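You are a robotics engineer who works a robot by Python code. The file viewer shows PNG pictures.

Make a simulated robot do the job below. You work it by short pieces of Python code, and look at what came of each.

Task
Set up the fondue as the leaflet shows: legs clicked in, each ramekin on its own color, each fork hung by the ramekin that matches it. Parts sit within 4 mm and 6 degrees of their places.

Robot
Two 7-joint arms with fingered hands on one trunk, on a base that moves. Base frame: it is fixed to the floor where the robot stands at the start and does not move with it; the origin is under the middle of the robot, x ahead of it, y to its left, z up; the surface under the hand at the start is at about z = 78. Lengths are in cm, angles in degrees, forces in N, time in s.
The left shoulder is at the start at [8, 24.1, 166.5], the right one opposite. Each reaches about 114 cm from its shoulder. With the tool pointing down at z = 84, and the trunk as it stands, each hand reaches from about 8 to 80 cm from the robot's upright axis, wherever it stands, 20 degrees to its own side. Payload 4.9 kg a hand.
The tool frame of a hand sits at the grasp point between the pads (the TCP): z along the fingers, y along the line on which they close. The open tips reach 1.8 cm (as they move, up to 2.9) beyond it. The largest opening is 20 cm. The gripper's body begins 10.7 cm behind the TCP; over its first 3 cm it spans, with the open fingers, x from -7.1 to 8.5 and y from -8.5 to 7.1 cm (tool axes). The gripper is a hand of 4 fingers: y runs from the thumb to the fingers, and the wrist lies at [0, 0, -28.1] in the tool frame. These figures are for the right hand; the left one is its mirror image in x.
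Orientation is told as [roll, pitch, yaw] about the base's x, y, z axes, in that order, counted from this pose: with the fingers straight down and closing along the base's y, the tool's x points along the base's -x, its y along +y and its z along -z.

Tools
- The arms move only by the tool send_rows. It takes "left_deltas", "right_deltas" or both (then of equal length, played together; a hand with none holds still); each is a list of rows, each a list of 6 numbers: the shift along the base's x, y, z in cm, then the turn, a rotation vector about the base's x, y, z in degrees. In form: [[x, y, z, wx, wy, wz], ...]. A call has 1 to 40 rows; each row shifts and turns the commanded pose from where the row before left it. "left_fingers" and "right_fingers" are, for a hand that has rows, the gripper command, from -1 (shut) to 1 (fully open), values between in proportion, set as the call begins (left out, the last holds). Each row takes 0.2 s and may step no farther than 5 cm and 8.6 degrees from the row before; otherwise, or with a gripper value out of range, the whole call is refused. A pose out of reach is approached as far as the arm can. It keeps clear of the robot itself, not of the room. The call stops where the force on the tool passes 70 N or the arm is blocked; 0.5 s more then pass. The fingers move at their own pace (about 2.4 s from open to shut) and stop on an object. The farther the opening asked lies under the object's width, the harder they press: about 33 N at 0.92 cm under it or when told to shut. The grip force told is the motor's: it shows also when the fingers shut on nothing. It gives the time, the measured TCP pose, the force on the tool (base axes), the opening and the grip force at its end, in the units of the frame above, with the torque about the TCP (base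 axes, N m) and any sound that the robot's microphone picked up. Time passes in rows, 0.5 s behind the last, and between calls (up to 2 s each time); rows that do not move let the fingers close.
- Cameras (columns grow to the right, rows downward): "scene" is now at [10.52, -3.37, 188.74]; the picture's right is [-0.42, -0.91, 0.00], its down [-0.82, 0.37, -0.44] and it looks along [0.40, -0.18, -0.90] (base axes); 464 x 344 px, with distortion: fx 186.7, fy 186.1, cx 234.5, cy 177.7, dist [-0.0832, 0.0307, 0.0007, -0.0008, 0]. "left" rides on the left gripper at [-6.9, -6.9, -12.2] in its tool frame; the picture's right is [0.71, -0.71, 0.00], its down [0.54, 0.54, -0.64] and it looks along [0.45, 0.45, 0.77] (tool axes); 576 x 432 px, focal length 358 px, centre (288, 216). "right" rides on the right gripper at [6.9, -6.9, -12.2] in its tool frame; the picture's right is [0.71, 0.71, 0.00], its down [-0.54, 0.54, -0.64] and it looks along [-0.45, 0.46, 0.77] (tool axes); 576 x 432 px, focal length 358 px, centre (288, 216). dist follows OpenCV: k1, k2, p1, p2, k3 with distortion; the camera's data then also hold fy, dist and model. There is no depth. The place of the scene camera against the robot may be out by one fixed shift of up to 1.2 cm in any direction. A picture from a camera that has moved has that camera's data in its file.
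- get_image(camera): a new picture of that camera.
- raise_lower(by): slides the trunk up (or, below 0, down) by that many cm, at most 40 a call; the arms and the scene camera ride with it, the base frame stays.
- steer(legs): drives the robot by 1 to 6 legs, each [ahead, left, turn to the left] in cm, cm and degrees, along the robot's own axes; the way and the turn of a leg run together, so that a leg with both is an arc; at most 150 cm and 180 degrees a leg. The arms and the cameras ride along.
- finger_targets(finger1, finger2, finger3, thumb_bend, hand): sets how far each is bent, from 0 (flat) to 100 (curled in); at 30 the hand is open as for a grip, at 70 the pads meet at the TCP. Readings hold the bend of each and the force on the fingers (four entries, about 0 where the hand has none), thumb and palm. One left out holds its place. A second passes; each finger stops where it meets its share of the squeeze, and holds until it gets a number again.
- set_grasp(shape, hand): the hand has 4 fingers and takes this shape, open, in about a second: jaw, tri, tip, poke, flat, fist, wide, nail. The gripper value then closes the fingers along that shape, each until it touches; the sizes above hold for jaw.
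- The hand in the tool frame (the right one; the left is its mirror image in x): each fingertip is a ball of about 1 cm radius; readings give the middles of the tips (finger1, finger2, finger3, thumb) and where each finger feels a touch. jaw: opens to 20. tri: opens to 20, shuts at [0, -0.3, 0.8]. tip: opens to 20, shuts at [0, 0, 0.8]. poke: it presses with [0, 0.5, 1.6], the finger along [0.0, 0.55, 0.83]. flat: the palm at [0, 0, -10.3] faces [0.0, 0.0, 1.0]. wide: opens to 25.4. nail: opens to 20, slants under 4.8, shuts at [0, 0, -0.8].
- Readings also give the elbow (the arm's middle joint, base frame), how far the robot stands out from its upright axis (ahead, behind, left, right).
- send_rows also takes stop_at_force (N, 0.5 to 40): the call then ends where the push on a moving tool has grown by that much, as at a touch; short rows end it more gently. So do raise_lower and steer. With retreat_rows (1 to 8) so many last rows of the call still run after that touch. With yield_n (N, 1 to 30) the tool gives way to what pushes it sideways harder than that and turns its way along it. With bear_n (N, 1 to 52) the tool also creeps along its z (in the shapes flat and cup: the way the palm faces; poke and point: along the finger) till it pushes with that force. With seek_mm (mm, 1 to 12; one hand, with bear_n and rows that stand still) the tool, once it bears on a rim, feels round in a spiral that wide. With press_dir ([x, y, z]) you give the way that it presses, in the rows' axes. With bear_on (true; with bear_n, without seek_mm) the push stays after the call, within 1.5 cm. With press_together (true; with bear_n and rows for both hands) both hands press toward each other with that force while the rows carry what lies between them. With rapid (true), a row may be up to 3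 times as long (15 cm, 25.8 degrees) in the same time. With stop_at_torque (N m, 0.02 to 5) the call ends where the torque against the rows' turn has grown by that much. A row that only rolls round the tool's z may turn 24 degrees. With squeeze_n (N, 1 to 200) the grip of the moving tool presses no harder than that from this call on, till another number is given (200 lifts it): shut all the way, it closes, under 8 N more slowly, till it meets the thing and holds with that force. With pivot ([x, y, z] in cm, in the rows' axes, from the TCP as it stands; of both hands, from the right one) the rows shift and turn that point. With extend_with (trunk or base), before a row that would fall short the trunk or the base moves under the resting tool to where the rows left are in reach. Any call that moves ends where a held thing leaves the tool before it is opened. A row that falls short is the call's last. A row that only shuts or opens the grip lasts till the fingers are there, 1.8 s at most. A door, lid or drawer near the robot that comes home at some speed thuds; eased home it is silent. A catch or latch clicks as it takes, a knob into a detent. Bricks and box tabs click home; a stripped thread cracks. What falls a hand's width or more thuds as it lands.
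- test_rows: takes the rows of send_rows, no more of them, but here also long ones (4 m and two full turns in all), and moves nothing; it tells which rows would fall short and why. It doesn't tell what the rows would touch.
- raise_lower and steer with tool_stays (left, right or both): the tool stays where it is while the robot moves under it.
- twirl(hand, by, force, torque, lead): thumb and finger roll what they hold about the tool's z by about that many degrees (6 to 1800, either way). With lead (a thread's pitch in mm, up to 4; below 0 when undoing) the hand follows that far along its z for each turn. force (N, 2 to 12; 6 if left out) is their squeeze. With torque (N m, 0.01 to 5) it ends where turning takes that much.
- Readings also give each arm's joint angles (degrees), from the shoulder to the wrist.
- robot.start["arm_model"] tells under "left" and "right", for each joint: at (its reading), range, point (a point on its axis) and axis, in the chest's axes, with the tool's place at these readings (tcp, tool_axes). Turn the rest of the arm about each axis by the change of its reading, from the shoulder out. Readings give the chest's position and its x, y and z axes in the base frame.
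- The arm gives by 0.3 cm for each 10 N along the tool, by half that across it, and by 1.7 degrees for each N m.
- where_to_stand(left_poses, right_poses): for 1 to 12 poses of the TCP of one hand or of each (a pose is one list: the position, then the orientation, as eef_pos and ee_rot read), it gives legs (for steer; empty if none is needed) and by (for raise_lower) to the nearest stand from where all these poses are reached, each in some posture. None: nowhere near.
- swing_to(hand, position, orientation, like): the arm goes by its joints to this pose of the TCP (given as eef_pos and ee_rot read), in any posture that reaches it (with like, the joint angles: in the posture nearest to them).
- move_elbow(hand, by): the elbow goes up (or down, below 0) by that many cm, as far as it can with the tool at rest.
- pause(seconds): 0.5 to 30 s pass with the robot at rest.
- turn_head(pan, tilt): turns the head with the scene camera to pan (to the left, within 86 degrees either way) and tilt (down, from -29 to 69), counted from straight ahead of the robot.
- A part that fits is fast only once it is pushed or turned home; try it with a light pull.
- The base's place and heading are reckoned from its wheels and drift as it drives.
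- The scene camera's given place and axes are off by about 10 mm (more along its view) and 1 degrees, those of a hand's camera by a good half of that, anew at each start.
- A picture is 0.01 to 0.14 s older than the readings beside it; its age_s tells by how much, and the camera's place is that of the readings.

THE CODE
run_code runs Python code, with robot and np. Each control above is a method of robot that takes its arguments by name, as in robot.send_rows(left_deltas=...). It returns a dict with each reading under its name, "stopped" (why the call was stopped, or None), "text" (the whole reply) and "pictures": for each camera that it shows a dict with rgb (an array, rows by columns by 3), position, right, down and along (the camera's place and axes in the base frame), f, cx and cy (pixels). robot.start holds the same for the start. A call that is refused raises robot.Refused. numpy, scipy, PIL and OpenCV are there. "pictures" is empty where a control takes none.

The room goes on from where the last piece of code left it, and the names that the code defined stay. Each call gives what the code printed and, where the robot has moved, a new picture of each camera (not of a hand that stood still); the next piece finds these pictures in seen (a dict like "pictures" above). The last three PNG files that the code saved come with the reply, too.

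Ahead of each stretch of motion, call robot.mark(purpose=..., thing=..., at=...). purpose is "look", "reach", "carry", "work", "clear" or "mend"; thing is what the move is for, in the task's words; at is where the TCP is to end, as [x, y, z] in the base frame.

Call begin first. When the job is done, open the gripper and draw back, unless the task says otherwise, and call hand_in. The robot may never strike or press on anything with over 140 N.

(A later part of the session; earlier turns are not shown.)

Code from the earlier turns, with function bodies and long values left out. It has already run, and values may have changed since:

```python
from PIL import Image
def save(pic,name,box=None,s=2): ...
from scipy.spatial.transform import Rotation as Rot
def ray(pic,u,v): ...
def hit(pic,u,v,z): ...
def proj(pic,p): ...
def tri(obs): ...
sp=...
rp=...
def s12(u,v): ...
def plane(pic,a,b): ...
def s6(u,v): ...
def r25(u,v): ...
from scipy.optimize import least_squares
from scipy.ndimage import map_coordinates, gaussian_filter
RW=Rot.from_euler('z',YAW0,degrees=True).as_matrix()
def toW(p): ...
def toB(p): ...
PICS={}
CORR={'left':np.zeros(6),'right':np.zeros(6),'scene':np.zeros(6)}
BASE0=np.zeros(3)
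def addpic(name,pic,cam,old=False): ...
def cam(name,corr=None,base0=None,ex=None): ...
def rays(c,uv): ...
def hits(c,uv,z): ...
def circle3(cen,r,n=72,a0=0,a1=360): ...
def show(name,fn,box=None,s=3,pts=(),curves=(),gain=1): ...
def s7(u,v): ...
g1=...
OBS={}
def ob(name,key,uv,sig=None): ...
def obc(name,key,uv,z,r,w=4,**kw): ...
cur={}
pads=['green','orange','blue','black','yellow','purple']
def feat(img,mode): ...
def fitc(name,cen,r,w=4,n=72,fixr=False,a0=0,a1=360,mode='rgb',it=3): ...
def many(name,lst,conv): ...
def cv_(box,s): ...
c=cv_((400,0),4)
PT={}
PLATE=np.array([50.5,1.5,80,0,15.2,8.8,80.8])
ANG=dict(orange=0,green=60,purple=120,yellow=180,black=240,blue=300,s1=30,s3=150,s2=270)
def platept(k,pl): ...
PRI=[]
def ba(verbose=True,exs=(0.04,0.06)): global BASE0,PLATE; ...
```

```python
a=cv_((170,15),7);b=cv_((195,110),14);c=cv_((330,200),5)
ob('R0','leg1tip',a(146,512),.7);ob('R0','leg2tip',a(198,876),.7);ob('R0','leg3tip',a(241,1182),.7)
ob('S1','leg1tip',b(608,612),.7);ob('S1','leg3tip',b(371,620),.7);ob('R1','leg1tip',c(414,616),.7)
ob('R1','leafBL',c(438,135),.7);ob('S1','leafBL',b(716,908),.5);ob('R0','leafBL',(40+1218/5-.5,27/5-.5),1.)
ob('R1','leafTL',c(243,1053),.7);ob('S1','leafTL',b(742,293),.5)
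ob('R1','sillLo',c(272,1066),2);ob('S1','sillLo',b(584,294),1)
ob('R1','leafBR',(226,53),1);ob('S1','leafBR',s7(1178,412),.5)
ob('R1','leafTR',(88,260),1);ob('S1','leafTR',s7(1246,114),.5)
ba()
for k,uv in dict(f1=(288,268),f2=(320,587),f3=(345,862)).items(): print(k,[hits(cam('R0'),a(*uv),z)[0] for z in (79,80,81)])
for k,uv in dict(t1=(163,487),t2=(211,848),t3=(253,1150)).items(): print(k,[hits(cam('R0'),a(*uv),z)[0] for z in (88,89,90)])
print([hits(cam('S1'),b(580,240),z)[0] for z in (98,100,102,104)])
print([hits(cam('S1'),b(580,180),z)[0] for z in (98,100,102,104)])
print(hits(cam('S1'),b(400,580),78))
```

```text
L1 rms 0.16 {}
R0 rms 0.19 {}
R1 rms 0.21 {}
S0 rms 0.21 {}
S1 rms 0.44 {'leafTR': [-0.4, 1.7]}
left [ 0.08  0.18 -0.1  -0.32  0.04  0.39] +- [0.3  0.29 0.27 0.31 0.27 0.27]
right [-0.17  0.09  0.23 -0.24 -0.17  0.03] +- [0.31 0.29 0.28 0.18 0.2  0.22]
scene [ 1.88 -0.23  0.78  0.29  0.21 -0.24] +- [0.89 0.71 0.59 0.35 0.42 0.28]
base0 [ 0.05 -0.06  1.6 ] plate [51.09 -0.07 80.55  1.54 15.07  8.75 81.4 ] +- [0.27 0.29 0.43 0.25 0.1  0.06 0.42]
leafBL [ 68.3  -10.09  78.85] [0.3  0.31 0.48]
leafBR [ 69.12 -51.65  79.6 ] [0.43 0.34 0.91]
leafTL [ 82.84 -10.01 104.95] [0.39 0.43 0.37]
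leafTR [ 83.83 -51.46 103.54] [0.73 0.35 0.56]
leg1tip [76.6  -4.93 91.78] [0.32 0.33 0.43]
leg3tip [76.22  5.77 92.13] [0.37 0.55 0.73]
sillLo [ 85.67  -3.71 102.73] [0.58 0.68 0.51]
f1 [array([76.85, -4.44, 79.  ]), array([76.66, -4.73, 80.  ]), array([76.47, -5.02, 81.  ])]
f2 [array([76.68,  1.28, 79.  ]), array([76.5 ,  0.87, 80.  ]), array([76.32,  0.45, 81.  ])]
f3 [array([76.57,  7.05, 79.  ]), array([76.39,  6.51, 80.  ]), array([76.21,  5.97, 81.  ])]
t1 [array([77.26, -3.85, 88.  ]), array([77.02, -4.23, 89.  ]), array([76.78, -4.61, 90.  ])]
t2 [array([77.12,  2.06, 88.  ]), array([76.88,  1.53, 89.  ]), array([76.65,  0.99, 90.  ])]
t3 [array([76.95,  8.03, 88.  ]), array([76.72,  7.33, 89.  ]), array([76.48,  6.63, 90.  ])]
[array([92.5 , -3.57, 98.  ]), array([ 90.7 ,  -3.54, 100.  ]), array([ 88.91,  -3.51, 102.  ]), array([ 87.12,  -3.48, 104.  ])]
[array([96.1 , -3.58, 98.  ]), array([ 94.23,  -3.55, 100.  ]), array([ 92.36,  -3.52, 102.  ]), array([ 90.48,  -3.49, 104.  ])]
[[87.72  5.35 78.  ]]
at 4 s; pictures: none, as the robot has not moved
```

```python
for k,z,r,l,r0 in [('can',82,2.6,(800,619),(1115,680)),('yram',82,2.8,(749,482),(992,622))]:
    obc('L1',k,r25(*l),z,r,w=3,mode='bright' if k=='can' else 'rgb');obc('R0',k,r25(*r0),z,r,w=3,mode='bright' if k=='can' else 'rgb')
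ob('S0','can',s6(286,530),.5);ob('S0','yram',s6(375,470),.7);ob('S1','yram',s7(344,628),.7)
ob('L1','capknob',r25(645,716),.7);ob('S0','capknob',s6(163,485),.7)
ob('L1','lidknob',r25(510,383),.7);ob('R0','lidknob',r25(784,659),.7);ob('R1','lidknob',cv_((400,0),4)(622,1278),.7)
ba()
R0M=np.diag([-1.,1,-1])
ST={'r':r}
YW={'left':0.,'right':0.}
def rotW(hand,r=None):
    r=r or ST['r'];return RW.T@Rot.from_euler('xyz',r[hand+'_ee_rot'],degrees=True).as_matrix()
def posW(hand,r=None): return toW((r or ST['r'])[hand+'_eef_pos'])
def upd(r):
    ST['r']=r
    for h in YW:
        M=rotW(h);y=np.degrees(np.arctan2(M[1,0],M[0,0]));YW[h]+=(y-YW[h]+180)%360-180
    return r
def st(hs=('left','right'),r=None):
    r=r or ST['r']
    print('t',r['t'],'stopped:',r['stopped'])
    for h in hs:
        e=Rot.from_matrix(rotW(h,r)).as_euler('xyz',degrees=True)
        print(h,'W',posW(h,r),'rp',e[:2],'yaw',round(YW[h],1),'F',np.array(r[h+'_contact_force'])@RW,'T',np.array(r[h+'_torque'])@RW,'w',r[h+'_gripper_width'],'g',r[h+'_grip_force'])
        print('   ff',r[h+'_finger forces'],'tips',r[h+'_fingertips'],'\n   q',r[h+'_joint angles'],'elbow',toW(r[h+'_elbow']))
    known=[k for k in robot.start.keys()]
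    for line in r['text'].split('\n'):
        if line.split(':')[0] not in known: print('   >',line)
def plan(hand,wps,v=4.0,w=8.0,rad=3.0,n=None,ease=1.5):
    """wps: (x,y,z,yaw[,tx,ty]) in W. Returns rows."""
    M=rotW(hand);tilt=Rot.from_matrix(M@Rot.from_euler('z',-YW[hand],degrees=True).as_matrix()).as_rotvec(degrees=True)
    pts=[np.r_[posW(hand),YW[hand],tilt[:2]]]+[np.r_[p,np.zeros(6-len(p))].astype(float) for p in wps]
    dense=[pts[0]]
    for i in range(1,len(pts)-1):
        a,b,c=pts[i-1],pts[i],pts[i+1]
        la=max(np.linalg.norm((b-a)[:3]),1e-6);lc=max(np.linalg.norm((c-b)[:3]),1e-6)
        p=b+(a-b)*min(rad/la,.5);q=b+(c-b)*min(rad/lc,.5)
        for t in np.linspace(0,1,12): dense.append((1-t)**2*p+2*t*(1-t)*b+t*t*q)
    dense.append(pts[-1]);D=np.array(dense);dd=np.diff(D,axis=0)
    cost=np.maximum(np.linalg.norm(dd[:,:3],axis=1)/v,np.linalg.norm(dd[:,3:],axis=1)/w)+1e-9
    s=np.r_[0,np.cumsum(cost)];N=n or max(int(np.ceil(s[-1]+ease)),2)
    prof=np.minimum(1,np.minimum((np.arange(N)+1)/(ease+1),(N-np.arange(N))/(ease+1)))
    while n is None and prof.max()/prof.sum()*s[-1]>1.03:
        N+=1;prof=np.minimum(1,np.minimum((np.arange(N)+1)/(ease+1),(N-np.arange(N))/(ease+1)))
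    u=np.r_[0,np.cumsum(prof)]/prof.sum()*s[-1]
    Q=np.stack([np.interp(u,s,D[:,j]) for j in range(6)],1)
    Rs=[Rot.from_rotvec([q[4],q[5],0],degrees=True)*Rot.from_euler('z',q[3],degrees=True) for q in Q]
    return [np.r_[RW@(Q[i+1,:3]-Q[i,:3]),RW@(Rs[i+1]*Rs[i].inv()).as_rotvec(degrees=True)].round(4).tolist() for i in range(N)]
def mark(p,thing,atW): robot.mark(purpose=p,thing=thing,at=toB(atW[:3]).round(1).tolist())
def go(left=None,right=None,lf=None,rf=None,hold=0,test=False,pk={},**kw):
    a={}
    if left is not None: a['left_deltas']=plan('left',left,**pk)
    if right is not None: a['right_deltas']=plan('right',right,**pk)
    N=max(len(x) for x in a.values())
    if len(a)==2:
        a={'left_deltas':plan('left',left,n=N,**pk),'right_deltas':plan('right',right,n=N,**pk)}
    for k in a: a[k]=a[k]+[[0]*6]*hold
    if test: print(N,robot.test_rows(**a)['text']);return
    if lf is not None: a['left_fingers']=lf
    if rf is not None: a['right_fingers']=rf
    return upd(robot.send_rows(**a,**kw))
def opn(wd): return float(np.clip(wd/10-1,-1,1))
NP=[2]
def snap(*cams):
    out=[]
    for c in cams:
        p=robot.get_image(camera=c)['pictures'][c];nm={'left':'L','right':'R','scene':'S'}[c]+str(NP[0])
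        d=addpic(nm,p,c)
        if c!='scene': d['tcp']=posW(c);d['M']=rotW(c)@R0M
        out.append(nm)
    NP[0]+=1;print('pics',out);return out
ST['r']=robot.get_image(camera='scene') if False else None
```

```text
L1 can [36.43 29.93 82.  ] 2.81 0.165 [0.16 0.58]
R0 can [36.31 30.2  82.  ] 2.87 0.282 [0.36 0.71]
L1 yram [46.9  24.47 82.  ] 2.47 0.162 [0.37 1.12]
R0 yram [46.81 24.68 82.  ] 2.45 0.158 [0.7  0.13]
L1 rms 0.15 {}
R0 rms 0.18 {}
R1 rms 0.2 {}
S0 rms 0.21 {}
S1 rms 0.44 {'leafTR': [-0.4, 1.8]}
left [ 0.13  0.15 -0.12 -0.42 -0.01  0.27] +- [0.3  0.28 0.27 0.27 0.25 0.24]
right [-0.17  0.11  0.25 -0.19 -0.17  0.04] +- [0.3  0.28 0.28 0.17 0.19 0.21]
scene [ 1.81 -0.24  0.74  0.27  0.23 -0.26] +- [0.85 0.7  0.59 0.34 0.41 0.27]
base0 [ 0.04 -0.02  1.59] plate [51.07 -0.04 80.5   1.56 15.08  8.76 81.35] +- [0.27 0.29 0.42 0.25 0.1  0.06 0.42]
can [36.69 29.7  82.43] [0.39 0.46 0.48]
capknob [36.43 45.47 81.25] [0.51 0.65 0.62]
leafBL [ 68.29 -10.06  78.79] [0.3  0.3  0.48]
leafBR [ 69.12 -51.65  79.57] [0.43 0.34 0.91]
leafTL [ 82.87  -9.97 104.89] [0.39 0.42 0.36]
leafTR [ 83.84 -51.46 103.51] [0.73 0.35 0.56]
leg1tip [76.61 -4.88 91.72] [0.32 0.32 0.42]
leg3tip [76.23  5.82 92.08] [0.37 0.55 0.73]
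lidknob [60.97 28.32 82.8 ] [0.33 0.48 0.51]
sillLo [ 85.7   -3.66 102.67] [0.58 0.67 0.51]
yram [46.94 24.44 82.19] [0.34 0.42 0.48]
at 4 s; pictures: none, as the robot has not moved
```

```python
mark('reach','legs',(61.7,-48.6,99))
upd(robot.raise_lower(by=-14));st()
go(left=[(36.6,29.8,100,-193.5)],right=[(58,-10,103,-45)],test=True)
go(right=[(58,-10,103,-45),(76.3,5.8,99,-45),(76.3,5.8,90.3,-45)],test=True)
```

```text
t 6.3 stopped: None
left W [63.53 10.53 97.22] rp [0.  0.1] yaw 0.1 F [-0.58  0.4  -0.3 ] T [-0.01  0.02 -0.01] w 19.98 g 0.0
   ff [0.1, 0.1, 0.0, 0.1, 0.0, 0.1] tips [[-10.96, -0.05, 0.81], [0.01, 10.97, 0.77], [10.96, 0.02, 0.78], [-0.02, -10.97, 0.86]] 
   q [-1.5, 18.6, -15.1, 97.7, 5.2, -115.5, 108.1] elbow [ 25.82  22.5  111.55]
right W [ 61.41 -48.52  99.12] rp [0.1 0.2] yaw 0.1 F [ 0.   -0.14 -0.6 ] T [-0.01 -0.01  0.03] w 19.99 g 0.1
   ff [0.0, 0.1, 0.1, 0.0, 0.1, 0.0] tips [[10.89, 0.04, 0.81], [0.04, 10.93, 0.76], [-10.9, -0.02, 0.81], [-0.02, -11.01, 0.78]] 
   q [60.2, 27.4, -48.0, 96.6, 22.1, -114.0, -96.3] elbow [ 22.26 -42.72 114.35]
26 every row is in reach
left fingertips at the last pose, as now bent (base frame): [[64.4, 10.9, 99.2], [60.2, -4.1, 99.2], [75.2, -8.3, 99.2], [79.4, 6.7, 99.1]]
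right fingertips at the last pose, as now bent (base frame): [[55.7, -30.7, 102.2], [66.2, -42.0, 102.2], [54.9, -52.5, 102.3], [44.3, -41.2, 102.2]]
20 every row is in reach
right fingertips at the last pose, as now bent (base frame): [[79.7, -33.4, 89.4], [90.2, -44.7, 89.5], [78.9, -55.2, 89.5], [68.3, -43.9, 89.5]]
at 6 s; pictures: scene, right, left
```

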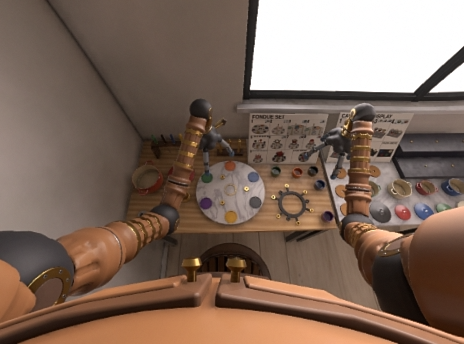

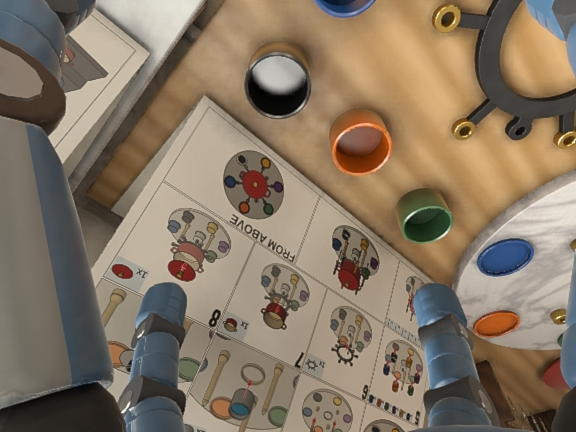

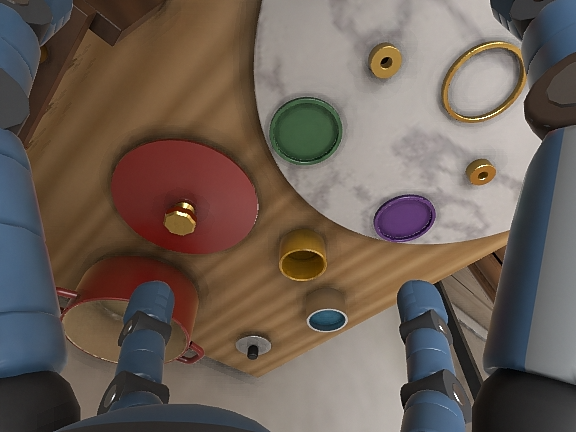

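```python
snap('scene','right','left')
im=show('R2',None,(150,130,410,310),6,gain=1.35).rotate(180-40,expand=True,resample=Image.BICUBIC);im.crop((250,350,1950,1500)).save('a.png')
show('R2','b.png',(230,0,576,270),4)
show('L2','c.png',(40,20,540,390),3)
```

```text
pics ['S2', 'R2', 'L2']
at 6 s; pictures: a.png, b.png, c.png
```

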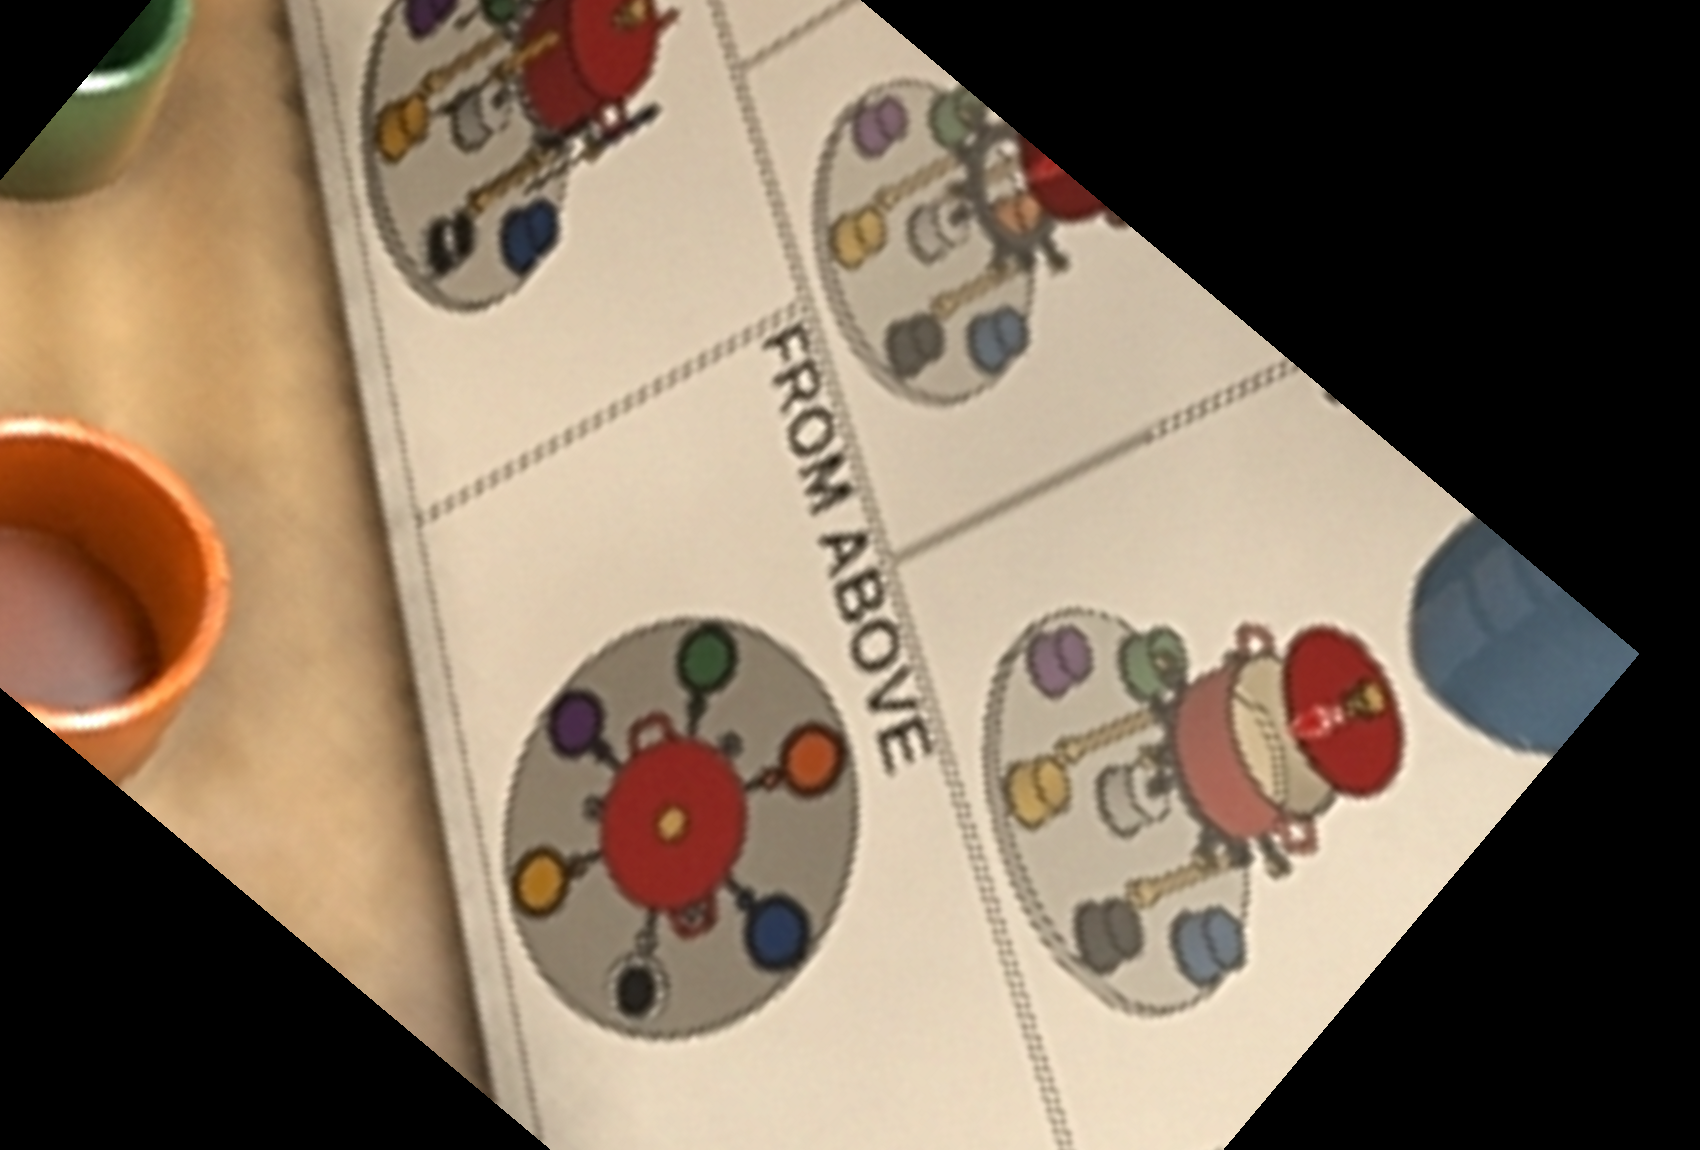

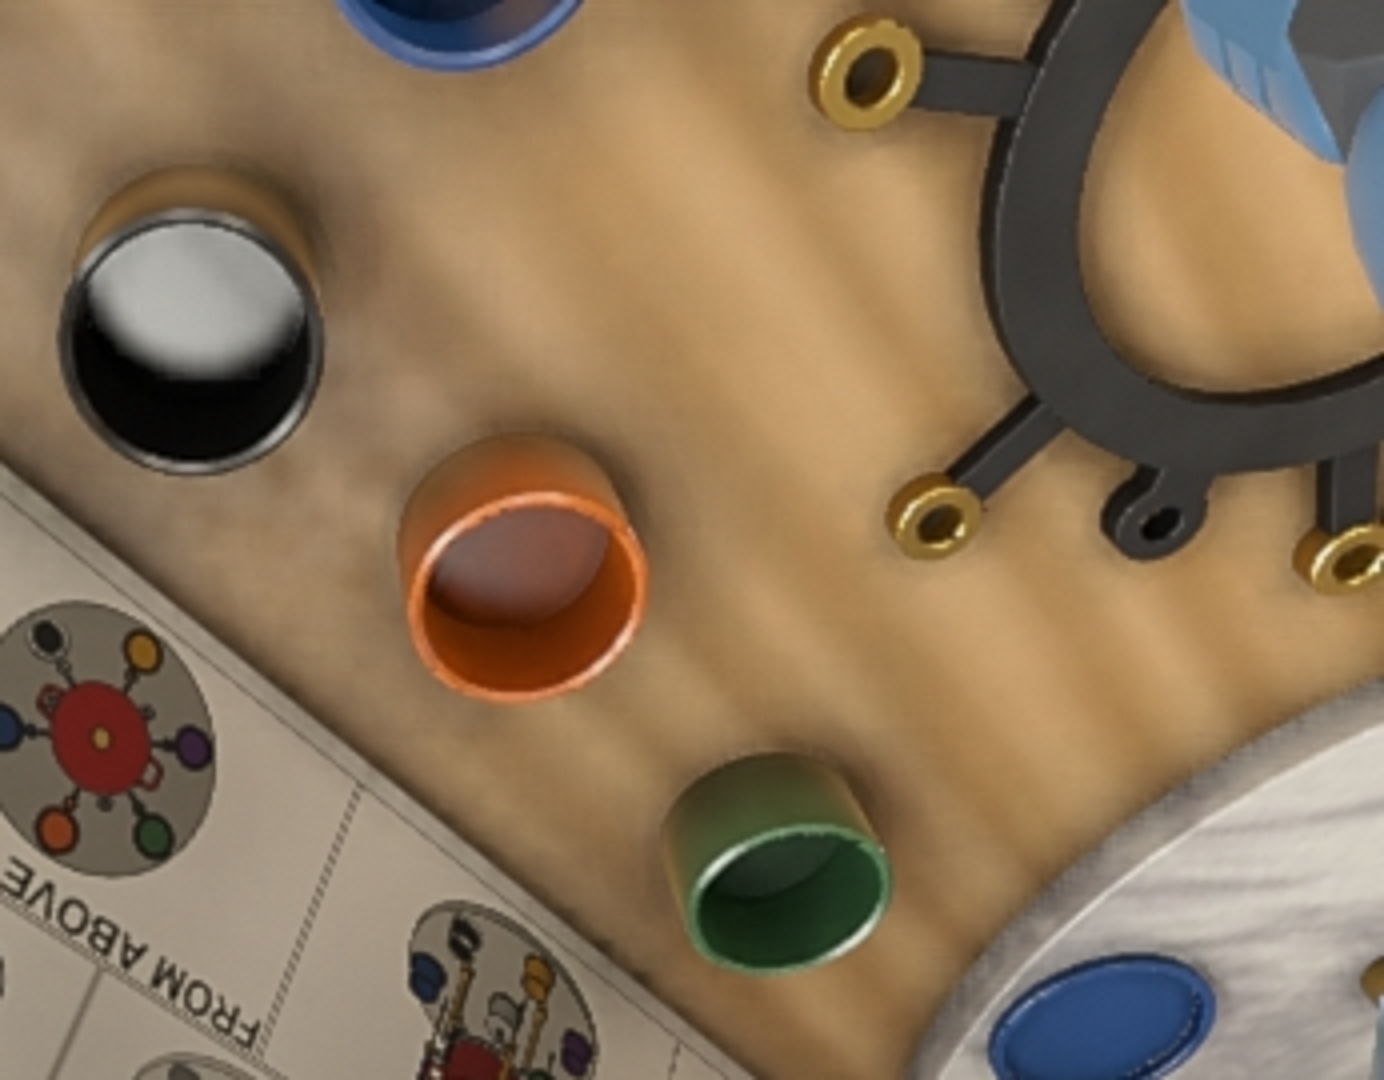

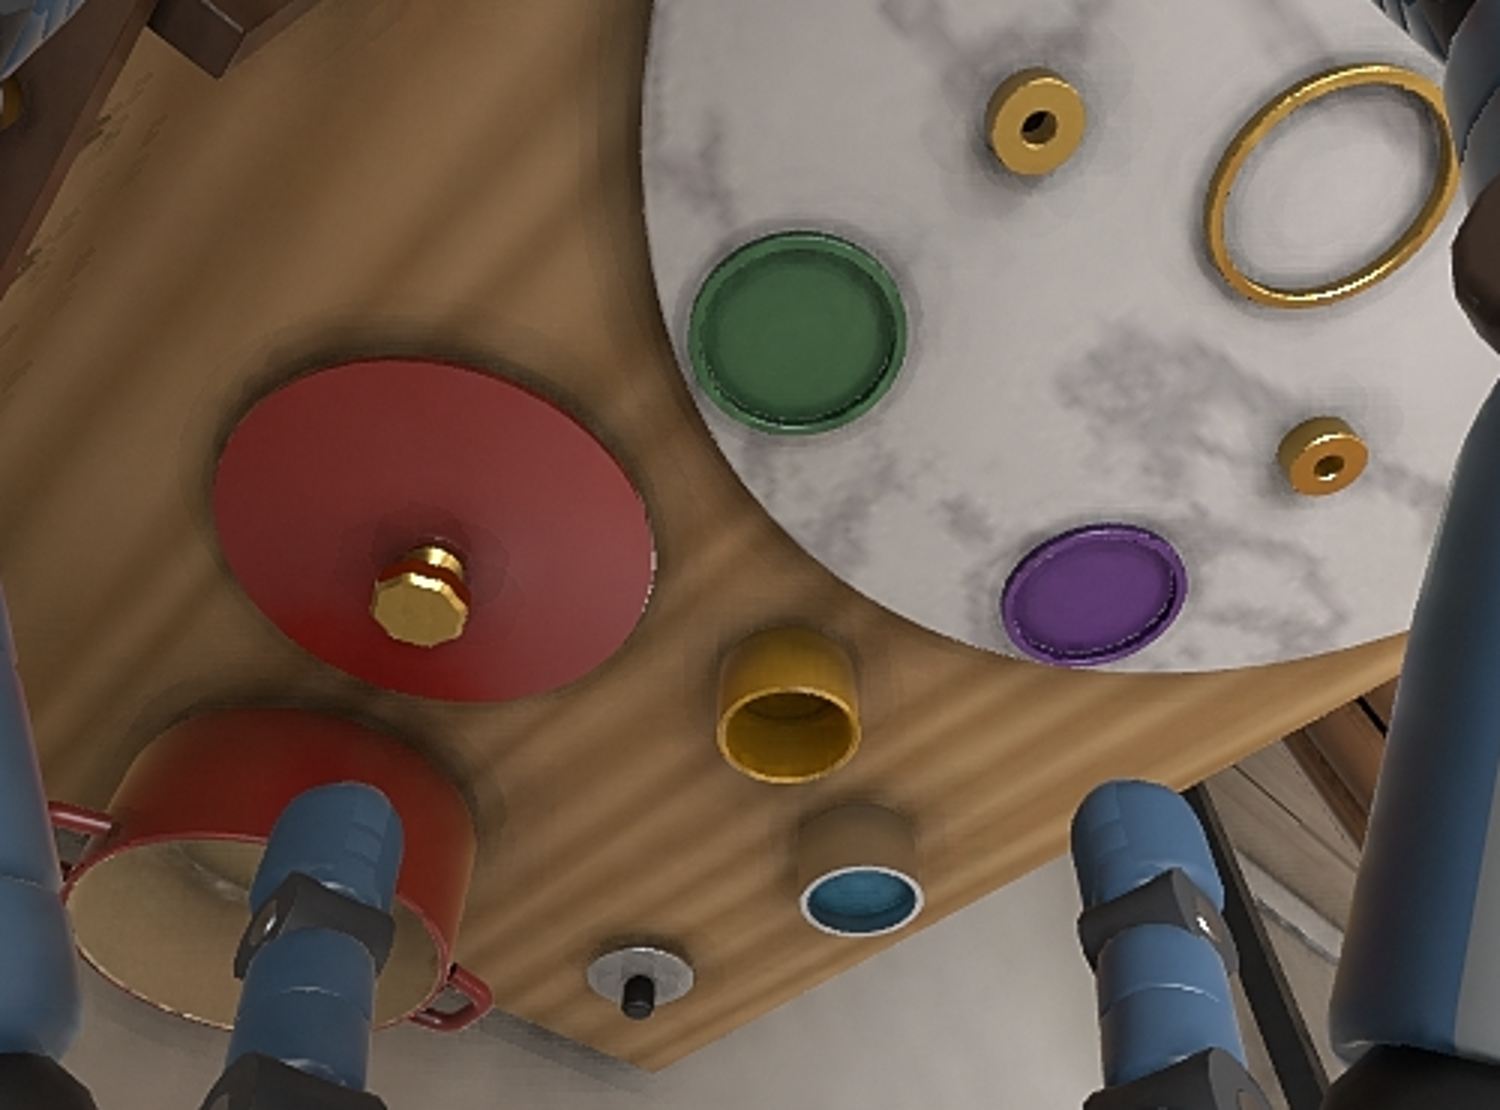

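```python
mark('reach','legs',(58,-10,103))
go(left=[(36.6,29.8,100,-193.5)],right=[(58,-10,103,-45)]);st()
snap('scene','right','left')
```

```text
t 9.6 stopped: stopped in row 14 (left hand): the arm was blocked (forearm on something outside); the commanded pose is now the measured one
left W [50.43 19.48 98.42] rp [0.2 0.5] yaw -92.5 F [-0.56 -0.3  -0.3 ] T [-0.01 -0.01  0.01] w 19.98 g 0.0
   ff [0.1, 0.0, 0.0, 0.0, 0.0, 0.1] tips [[-10.96, -0.05, 0.81], [0.01, 10.97, 0.77], [10.96, 0.02, 0.78], [-0.02, -10.97, 0.86]] 
   q [67.8, 41.9, -102.2, 120.9, 41.9, -105.2, 49.2] elbow [ 23.03  49.5  118.83]
right W [ 59.73 -30.02 100.81] rp [-0.3  0. ] yaw -21.5 F [-0.22  0.35  0.1 ] T [-0.01  0.01 -0.02] w 19.99 g 0.0
   ff [0.1, 0.0, 0.0, 0.1, 0.1, 0.0] tips [[10.89, 0.04, 0.81], [0.04, 10.93, 0.76], [-10.9, -0.02, 0.81], [-0.02, -11.01, 0.78]] 
   q [61.4, 30.0, -71.8, 109.0, 31.4, -115.4, -45.8] elbow [ 22.71 -42.85 114.46]
   > left joints allow a turn about the tool's z of: [260.0, -140.0]
   > right joints allow a turn about the tool's z of: [210.0, -160.0]
   > the left forearm leant on something, up to 55 N
   > stops so far: 1
   > stopped in row 14 (left hand): the arm was blocked (forearm on something outside); the commanded pose is now the measured one
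pics ['S3', 'R3', 'L3']
at 10 s; pictures: scene, right, left
```

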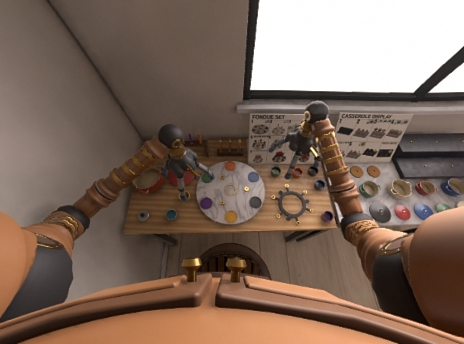

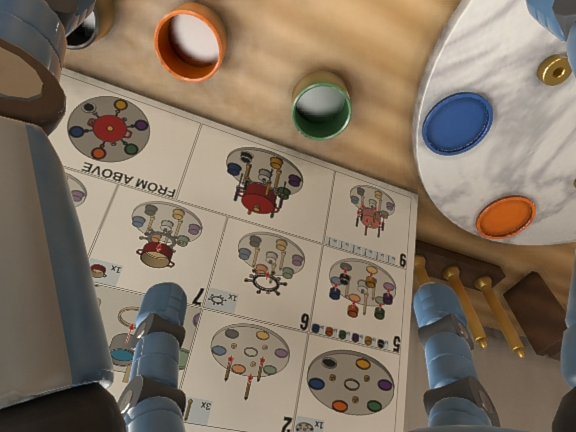

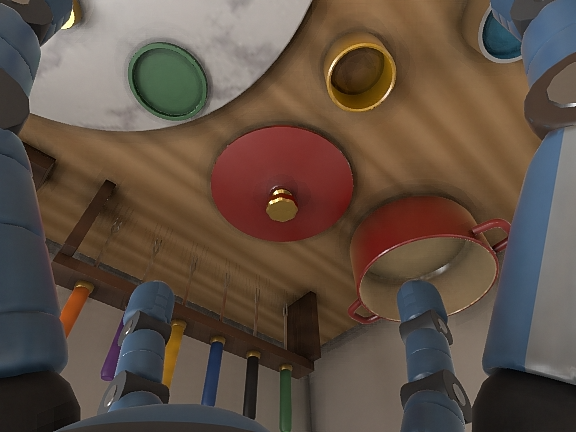

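```python
sh=np.array([4,-16,0,0.])
for nm,p in [('green pad',(58.3,13.2,83.4,0)),('purple pad',(43.2,12.8,83.4,0)),('orange pad',(66,.3,83.4,0))]:
    q=np.array(p)-sh;print(nm)
    a=plan('right',[(q[0],q[1],95,0),q]);t=robot.test_rows(right_deltas=a);print(t['text'][:400])
print(t.keys())
for nm,p in [('green fork',(76,45,93,-180)),('cap',(36.4,45.5,81,-180)),('leg1',(76.6,-4.9,90.3,-205)),('pot',(57,46,84,-180))]:
    q=np.array(p)-sh;print(nm)
    a=plan('left',[(q[0],q[1],98,q[3]),q]);t=robot.test_rows(left_deltas=a);print(t['text'][:400])
show('S3','a.png',(100,90,360,280),5,gain=1.3)
show('L3','b.png',(30,170,350,432),4,gain=1.7)
```

```text
green pad
right hand would fall short: row 13, 14, 15, 16, 17, 19, 20 (row 13: the arm would meet the other arm; short by 3.1 cm and 1.0 degrees; the last pose is in reach with the trunk moved by -50.0 cm; with extend_with the robot looks for a place from which the rows are in reach)
right fingertips at the last pose, as now bent (base frame): [[73.9, -4.2, 82.7], [89.3, -4.8, 82.8], [88.8, -20.2, 82.8], [7
purple pad
right hand would fall short: row 13, 14, 15, 16, 17, 18, 19, 20 (row 13: the arm would meet the other arm; short by 1.2 cm and 0.0 degrees; another posture of the arm reaches the last pose; with extend_with the robot looks for a place from which the rows are in reach)
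right fingertips at the last pose, as now bent (base frame): [[63.3, 6.5, 82.6], [78.7, 5.9, 82.7], [78.2, -9.5, 82.7], [62.7, -9.0
orange pad
right hand would fall short: row 15, 16 (row 15: the arm would meet the other arm; short by 0.7 cm and 0.0 degrees; the last pose is in reach with the trunk moved by -5.0 cm; with extend_with the robot looks for a place from which the rows are in reach)
right fingertips at the last pose, as now bent (base frame): [[69.8, -18.7, 82.6], [85.2, -19.3, 82.7], [84.6, -34.7, 82.7], [69.2, -34.2, 82.7]]
dict_keys(['stopped', 'text', 'right hand would fall short', 'right fingertips at the last pose, as now bent (base frame)', 'pictures'])
green fork
every row is in reach
left fingertips at the last pose, as now bent (base frame): [[109.4, 4.4, 92.3], [108.9, -11.1, 92.3], [124.5, -11.6, 92.2], [125.0, 3.9, 92.2]]
cap
every row is in reach
left fingertips at the last pose, as now bent (base frame): [[82.7, 33.8, 80.2], [82.2, 18.3, 80.2], [97.8, 17.7, 80.1], [98.3, 33.3, 80.2]]
leg1
every row is in reach
left fingertips at the last pose, as now bent (base frame): [[77.4, -27.6, 89.6], [70.4, -41.5, 89.5], [84.2, -48.5, 89.5], [91.3, -34.6, 89.5]]
pot
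every row is in reach
left fingertips at the last pose, as now bent (base frame): [[97.2, 19.0, 83.2], [96.7, 3.5, 83.2], [112.2, 3.0, 83.1], [112.7, 18.5, 83.2]]
at 10 s; pictures: scene, a.png, b.png
```

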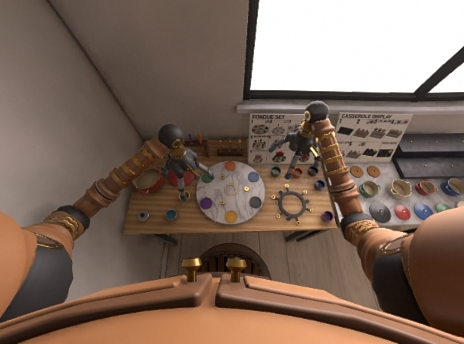

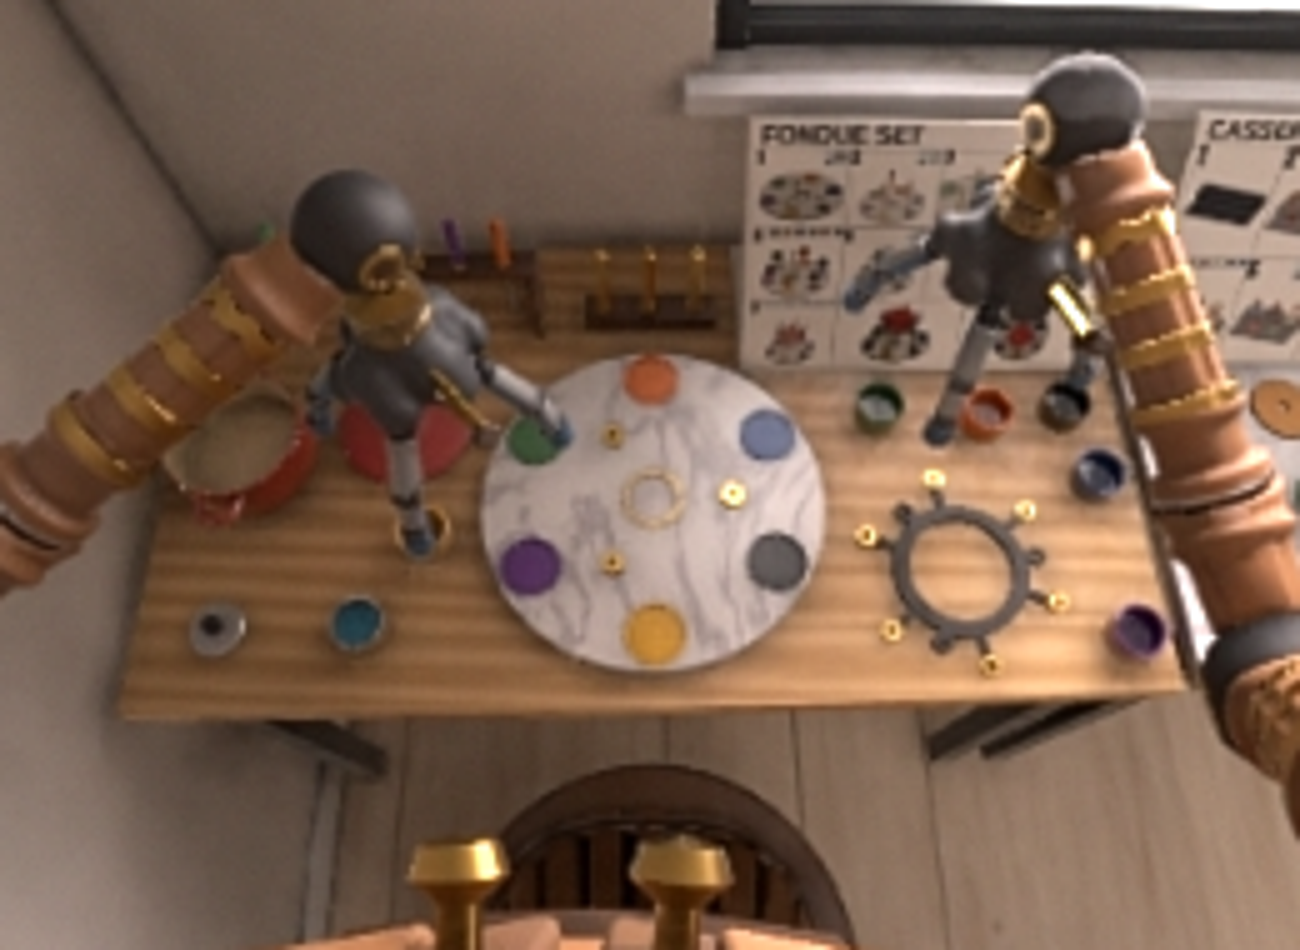

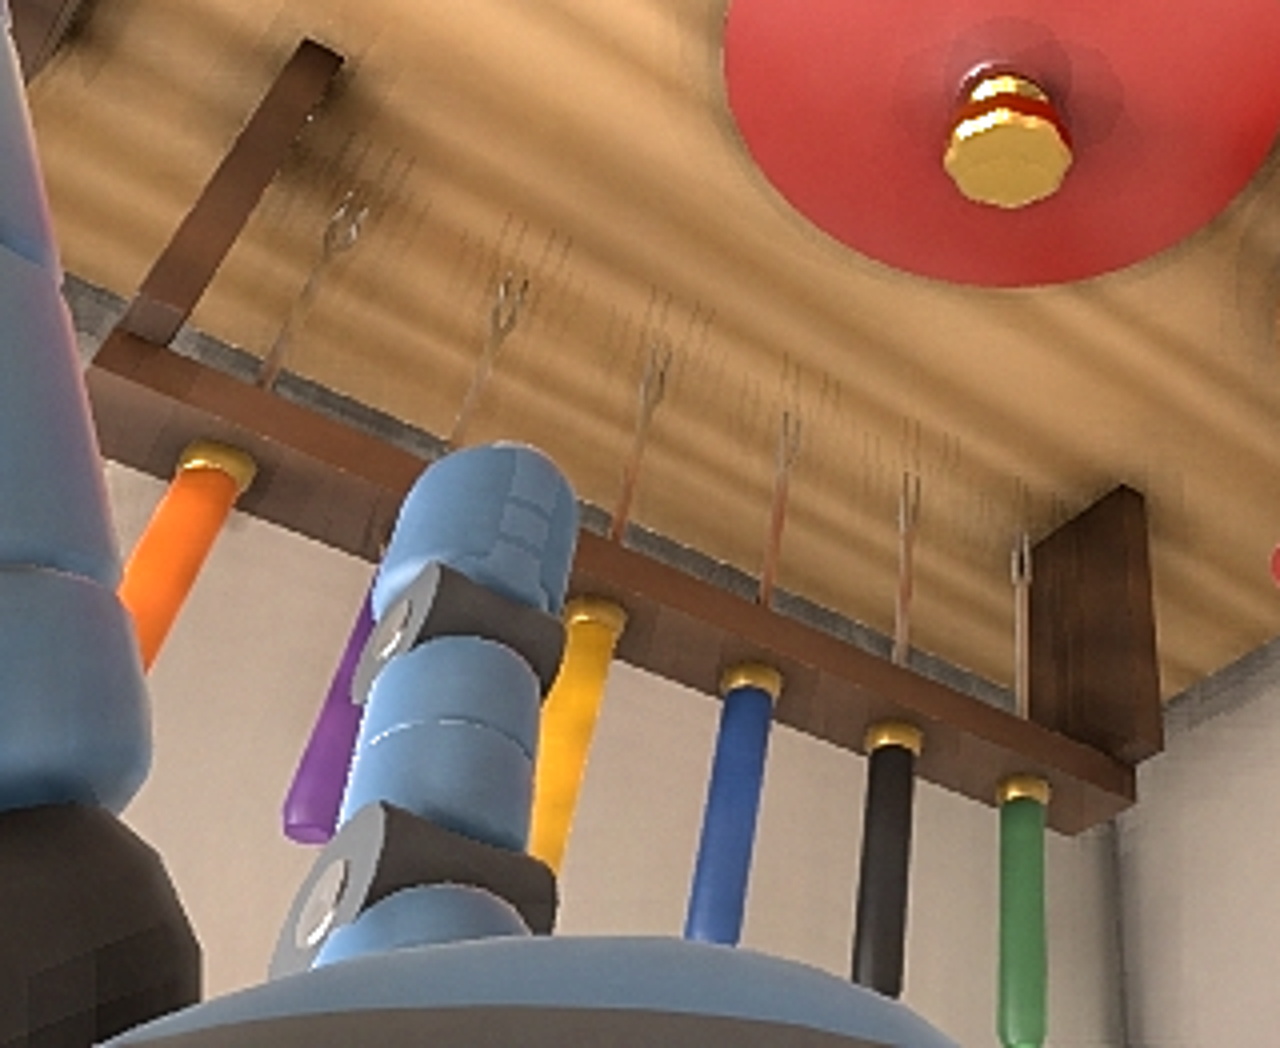

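```python
mark('mend','left elbow away from the wall',(54.4,3.5,98.4))
upd(robot.steer(legs=[[4,-16,0]]));st()
print(ST['r']['robot x, y, heading'],toW(list(ST['r']['robot x, y, heading'][:2])+[0]))
for n,d in PICS.items(): d['stand']=0 if d['old'] else 1
snap('scene','right','left')
```

```text
t 11.6 stopped: None
left W [54.53  3.17 98.38] rp [0.3 0.3] yaw -92.5 F [ 0.16 -0.42  0.2 ] T [ 0.01 -0.01 -0.01] w 19.98 g 0.0
   ff [0.0, 0.0, 0.0, 0.0, 0.0, 0.0] tips [[-10.96, -0.05, 0.81], [0.01, 10.97, 0.77], [10.96, 0.02, 0.78], [-0.02, -10.97, 0.86]] 
   q [68.0, 41.9, -102.3, 121.0, 42.0, -105.1, 49.2] elbow [ 26.47  33.74 119.1 ]
right W [ 63.42 -46.51 100.76] rp [-0.2 -0.1] yaw -21.7 F [-0.11 -0.85 -0.1 ] T [ 0.01 -0.01  0.02] w 19.99 g 0.1
   ff [0.0, 0.0, 0.0, 0.0, 0.0, 0.0] tips [[10.89, 0.04, 0.81], [0.04, 10.93, 0.76], [-10.9, -0.02, 0.81], [-0.02, -11.01, 0.78]] 
   q [61.5, 29.9, -71.8, 109.1, 31.3, -115.5, -45.9] elbow [ 26.51 -59.01 114.45]
   > the left forearm leant on something, up to 5 N
   > stops so far: 1
[13.95, -6.49, -47.1] [  3.91 -16.27   0.  ]
pics ['S4', 'R4', 'L4']
at 12 s; pictures: scene, right, left
```

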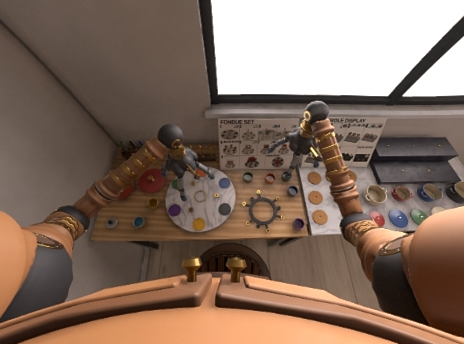

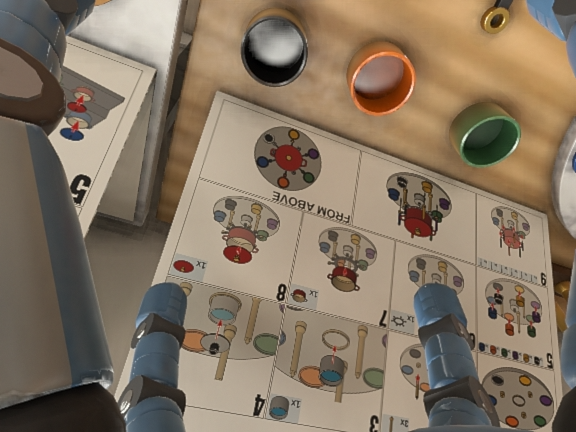

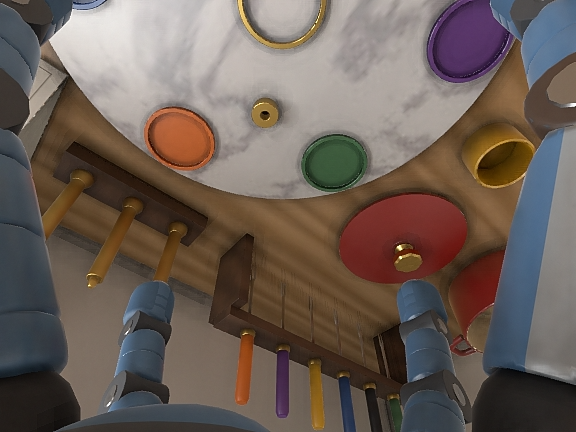

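```python
BASES=np.array([BASE0,[0,0,0.]])
def cam(name,corr=None,bases=None,ex=None):
    d=PICS[name];c=(corr or CORR)[d['cam']]
    A=d['A'];o=d['o']+A@c[:3];A=A@Rot.from_rotvec(np.radians(c[3:])).as_matrix()
    e=d.get('ex') if ex is None else ex
    if e is not None:
        o=o+e[:3];A=Rot.from_rotvec(np.radians(e[3:])).as_matrix()@A
    if d.get('stand',2)<2:
        b=(BASES if bases is None else bases)[d['stand']]
        Q=Rot.from_euler('z',b[2],degrees=True).as_matrix();A=Q@A;o=Q@o+np.array([b[0],b[1],0])
    q={'position':o,'right':A[:,0],'down':A[:,1],'along':A[:,2],'f':d['f'],'cx':d['cx']-.5,'cy':d['cy']-.5,'rgb':d['rgb']}
    if 'dist' in d: q['dist']=d['dist'];q['fy']=d['fy']
    return q
def ba(verbose=True,exs=(0.04,0.06),only=None):
    global BASES,PLATE
    keys=sorted({k for n,k in OBS if k not in ANG and k!='center' and sum(1 for n2,k2 in OBS if k2==k)>1})
    names=sorted({n for n,k in OBS})
    for k in keys:
        if k not in PT: PT[k]=tri([(cam(n),*OBS[(n,k2)][0]) for n,k2 in OBS if k2==k])[0]
    x0=np.concatenate([CORR['left'],CORR['right'],CORR['scene'],BASES.ravel(),PLATE]+[PT[k] for k in keys]+[PICS[n].get('ex',np.zeros(6)) for n in names])
    items={n:[(k,*OBS[(n2,k)]) for n2,k in OBS if n2==n and (k in keys or k in ANG or k=='center')] for n in names}
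    o=31;o2=o+3*len(keys)
    def un(x):
        return dict(left=x[:6],right=x[6:12],scene=x[12:18]),x[18:24].reshape(2,3),x[24:31],{k:x[o+3*i:o+3+3*i] for i,k in enumerate(keys)},{n:x[o2+6*i:o2+6+6*i] for i,n in enumerate(names)}
    cache={}
    def f(x,rep=False):
        co,b0,pl,pt,ex=un(x);res=[]
        for n in names:
            res.append(ex[n]/np.array([exs[0]]*3+[exs[1]]*3))
            if not items[n]: continue
            key=np.concatenate([co[PICS[n]['cam']],b0.ravel(),ex[n]]).tobytes()
            if cache.get(n,(None,))[0]!=key: cache[n]=(key,cam(n,co,b0,ex[n]))
            c=cache[n][1];X=np.array([pt[k] if k in pt else platept(k,pl) for k,_,_ in items[n]])
            e=proj(c,X)-np.array([uv for _,uv,_ in items[n]])
            if rep and (np.abs(e).max()>1 or only is None): print(n,'rms',round(float(np.sqrt((e**2).mean())),2),{k:np.round(ee,1).tolist() for (k,_,_),ee in zip(items[n],e) if np.abs(ee).max()>1.0})
            res.append((e/np.array([s for _,_,s in items[n]])[:,None]).ravel())
        res+= [co['left']/np.array([.35]*3+[.4]*3),co['right']/np.array([.35]*3+[.4]*3),co['scene']/np.array([1.2]*3+[.7]*3),(b0/np.array([[1.5,1.5,2],[.5,.5,.7]])).ravel()]
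        for g in PRI: res.append(np.atleast_1d(g(co,pl,pt)))
        return np.concatenate(res)
    sol=least_squares(f,x0,loss='soft_l1',f_scale=2,x_scale='jac',max_nfev=12,ftol=1e-5)
    co,BASES,PLATE,pt,ex=un(sol.x)
    CORR.update(co);PT.update(pt)
    for n in names: PICS[n]['ex']=ex[n]
    sd=np.sqrt(np.diag(np.linalg.pinv(sol.jac.T@sol.jac)));sco,sb,spl,spt,_=un(sd)
    if verbose:
        f(sol.x,True)
        for k in co: print(k,co[k],'+-',sco[k])
        print('bases',BASES.ravel(),'plate',PLATE,'+-',spl)
        for k in keys:
            if only is None or k in only: print(k,pt[k],spt[k])
def autopads(name,ks,w=5):
    cur[name]=[]
    sc=PICS[name]['cam']=='scene'
    for k in ks:
        p=platept(k,PLATE);f=fitc(name,p,3.3,2 if sc else w,mode='dark' if k=='black' else ('rgb' if sc else 'sat'))
        if f is None: continue
        ob(name,k,f['uv'],(.3 if sc else .5)*(1.6 if k=='center' else 1));cur[name].append(f['e'])
        print(name,k,(f['c']-p)[:2],round(f['r'],2),round(f['res'],2))
def autoc(name,key,p,r,w=3,mode='rgb',sig=None,**kw):
    f=fitc(name,p,r,w,mode=mode,**kw);ob(name,key,f['uv'],sig);cur.setdefault(name,[]).append(f['e'])
    print(name,key,f['c'],round(f['r'],2),round(f['res'],2));return f
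autopads('S2',pads);autopads('S3',['orange','blue','black','yellow','purple']);autopads('S4',['blue','black','yellow','purple'])
autopads('L2',['green','purple','center']);autopads('R2',['blue','orange']);autopads('R3',['blue','orange']);autopads('L3',['green']);autopads('L4',['green','orange'],7)
c=cv_((40,20),3);ob('L2','s1',c(1038,127));ob('L2','s3',c(1329,467));ob('L2','lidknob',c(418,611),.7);ob('L2','capknob',c(637,1007),.7)
c=cv_((30,170),4);ob('L3','lidknob',c(1008,166),.7)
show('L4','a.png',(30,70,330,330),5,curves=cur['L4'],gain=1.4)
show('L4','b.png',(200,170,500,432),5,gain=1.6)
show('R3','c.png',(400,30,576,380),4,curves=cur['R3'],gain=1.4)
```

```text
S2 green [-0.05 -0.31] 3.27 0.13
S2 orange [-0.02 -0.28] 3.47 0.35
S2 blue [-0.17 -0.15] 3.27 0.14
S2 black [-0.02 -0.12] 3.3 0.13
S2 yellow [-0.26 -0.21] 3.44 0.37
S2 purple [ 0.01 -0.3 ] 3.25 0.12
S3 orange [-0.04 -0.24] 3.45 0.39
S3 blue [-0.12 -0.11] 3.3 0.14
S3 black [ 0.   -0.09] 3.28 0.13
S3 yellow [-0.25 -0.08] 3.51 0.33
S3 purple [ 0.01 -0.26] 3.28 0.12
S4 blue [ 0.03 -0.24] 3.24 0.13
S4 black [ 0.14 -0.27] 3.25 0.12
S4 yellow [-0.23 -0.31] 3.49 0.49
S4 purple [ 0.17 -0.32] 3.26 0.13
L2 green [0.1  0.05] 3.3 0.3
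L2 purple [ 0.14 -0.01] 3.32 0.46
L2 center [0.14 0.09] 3.35 0.49
R2 blue [-0.04 -0.43] 3.33 0.48
R2 orange [-0.05 -0.4 ] 3.36 0.45
R3 blue [0.29 0.08] 3.3 0.29
R3 orange [0.35 0.15] 3.41 0.5
L3 green [ 0.08 -0.04] 3.29 0.2
L4 green [ 0.06 -0.36] 3.19 0.41
L4 orange [ 0.13 -0.14] 3.32 0.29
at 12 s; pictures: a.png, b.png, c.png
```

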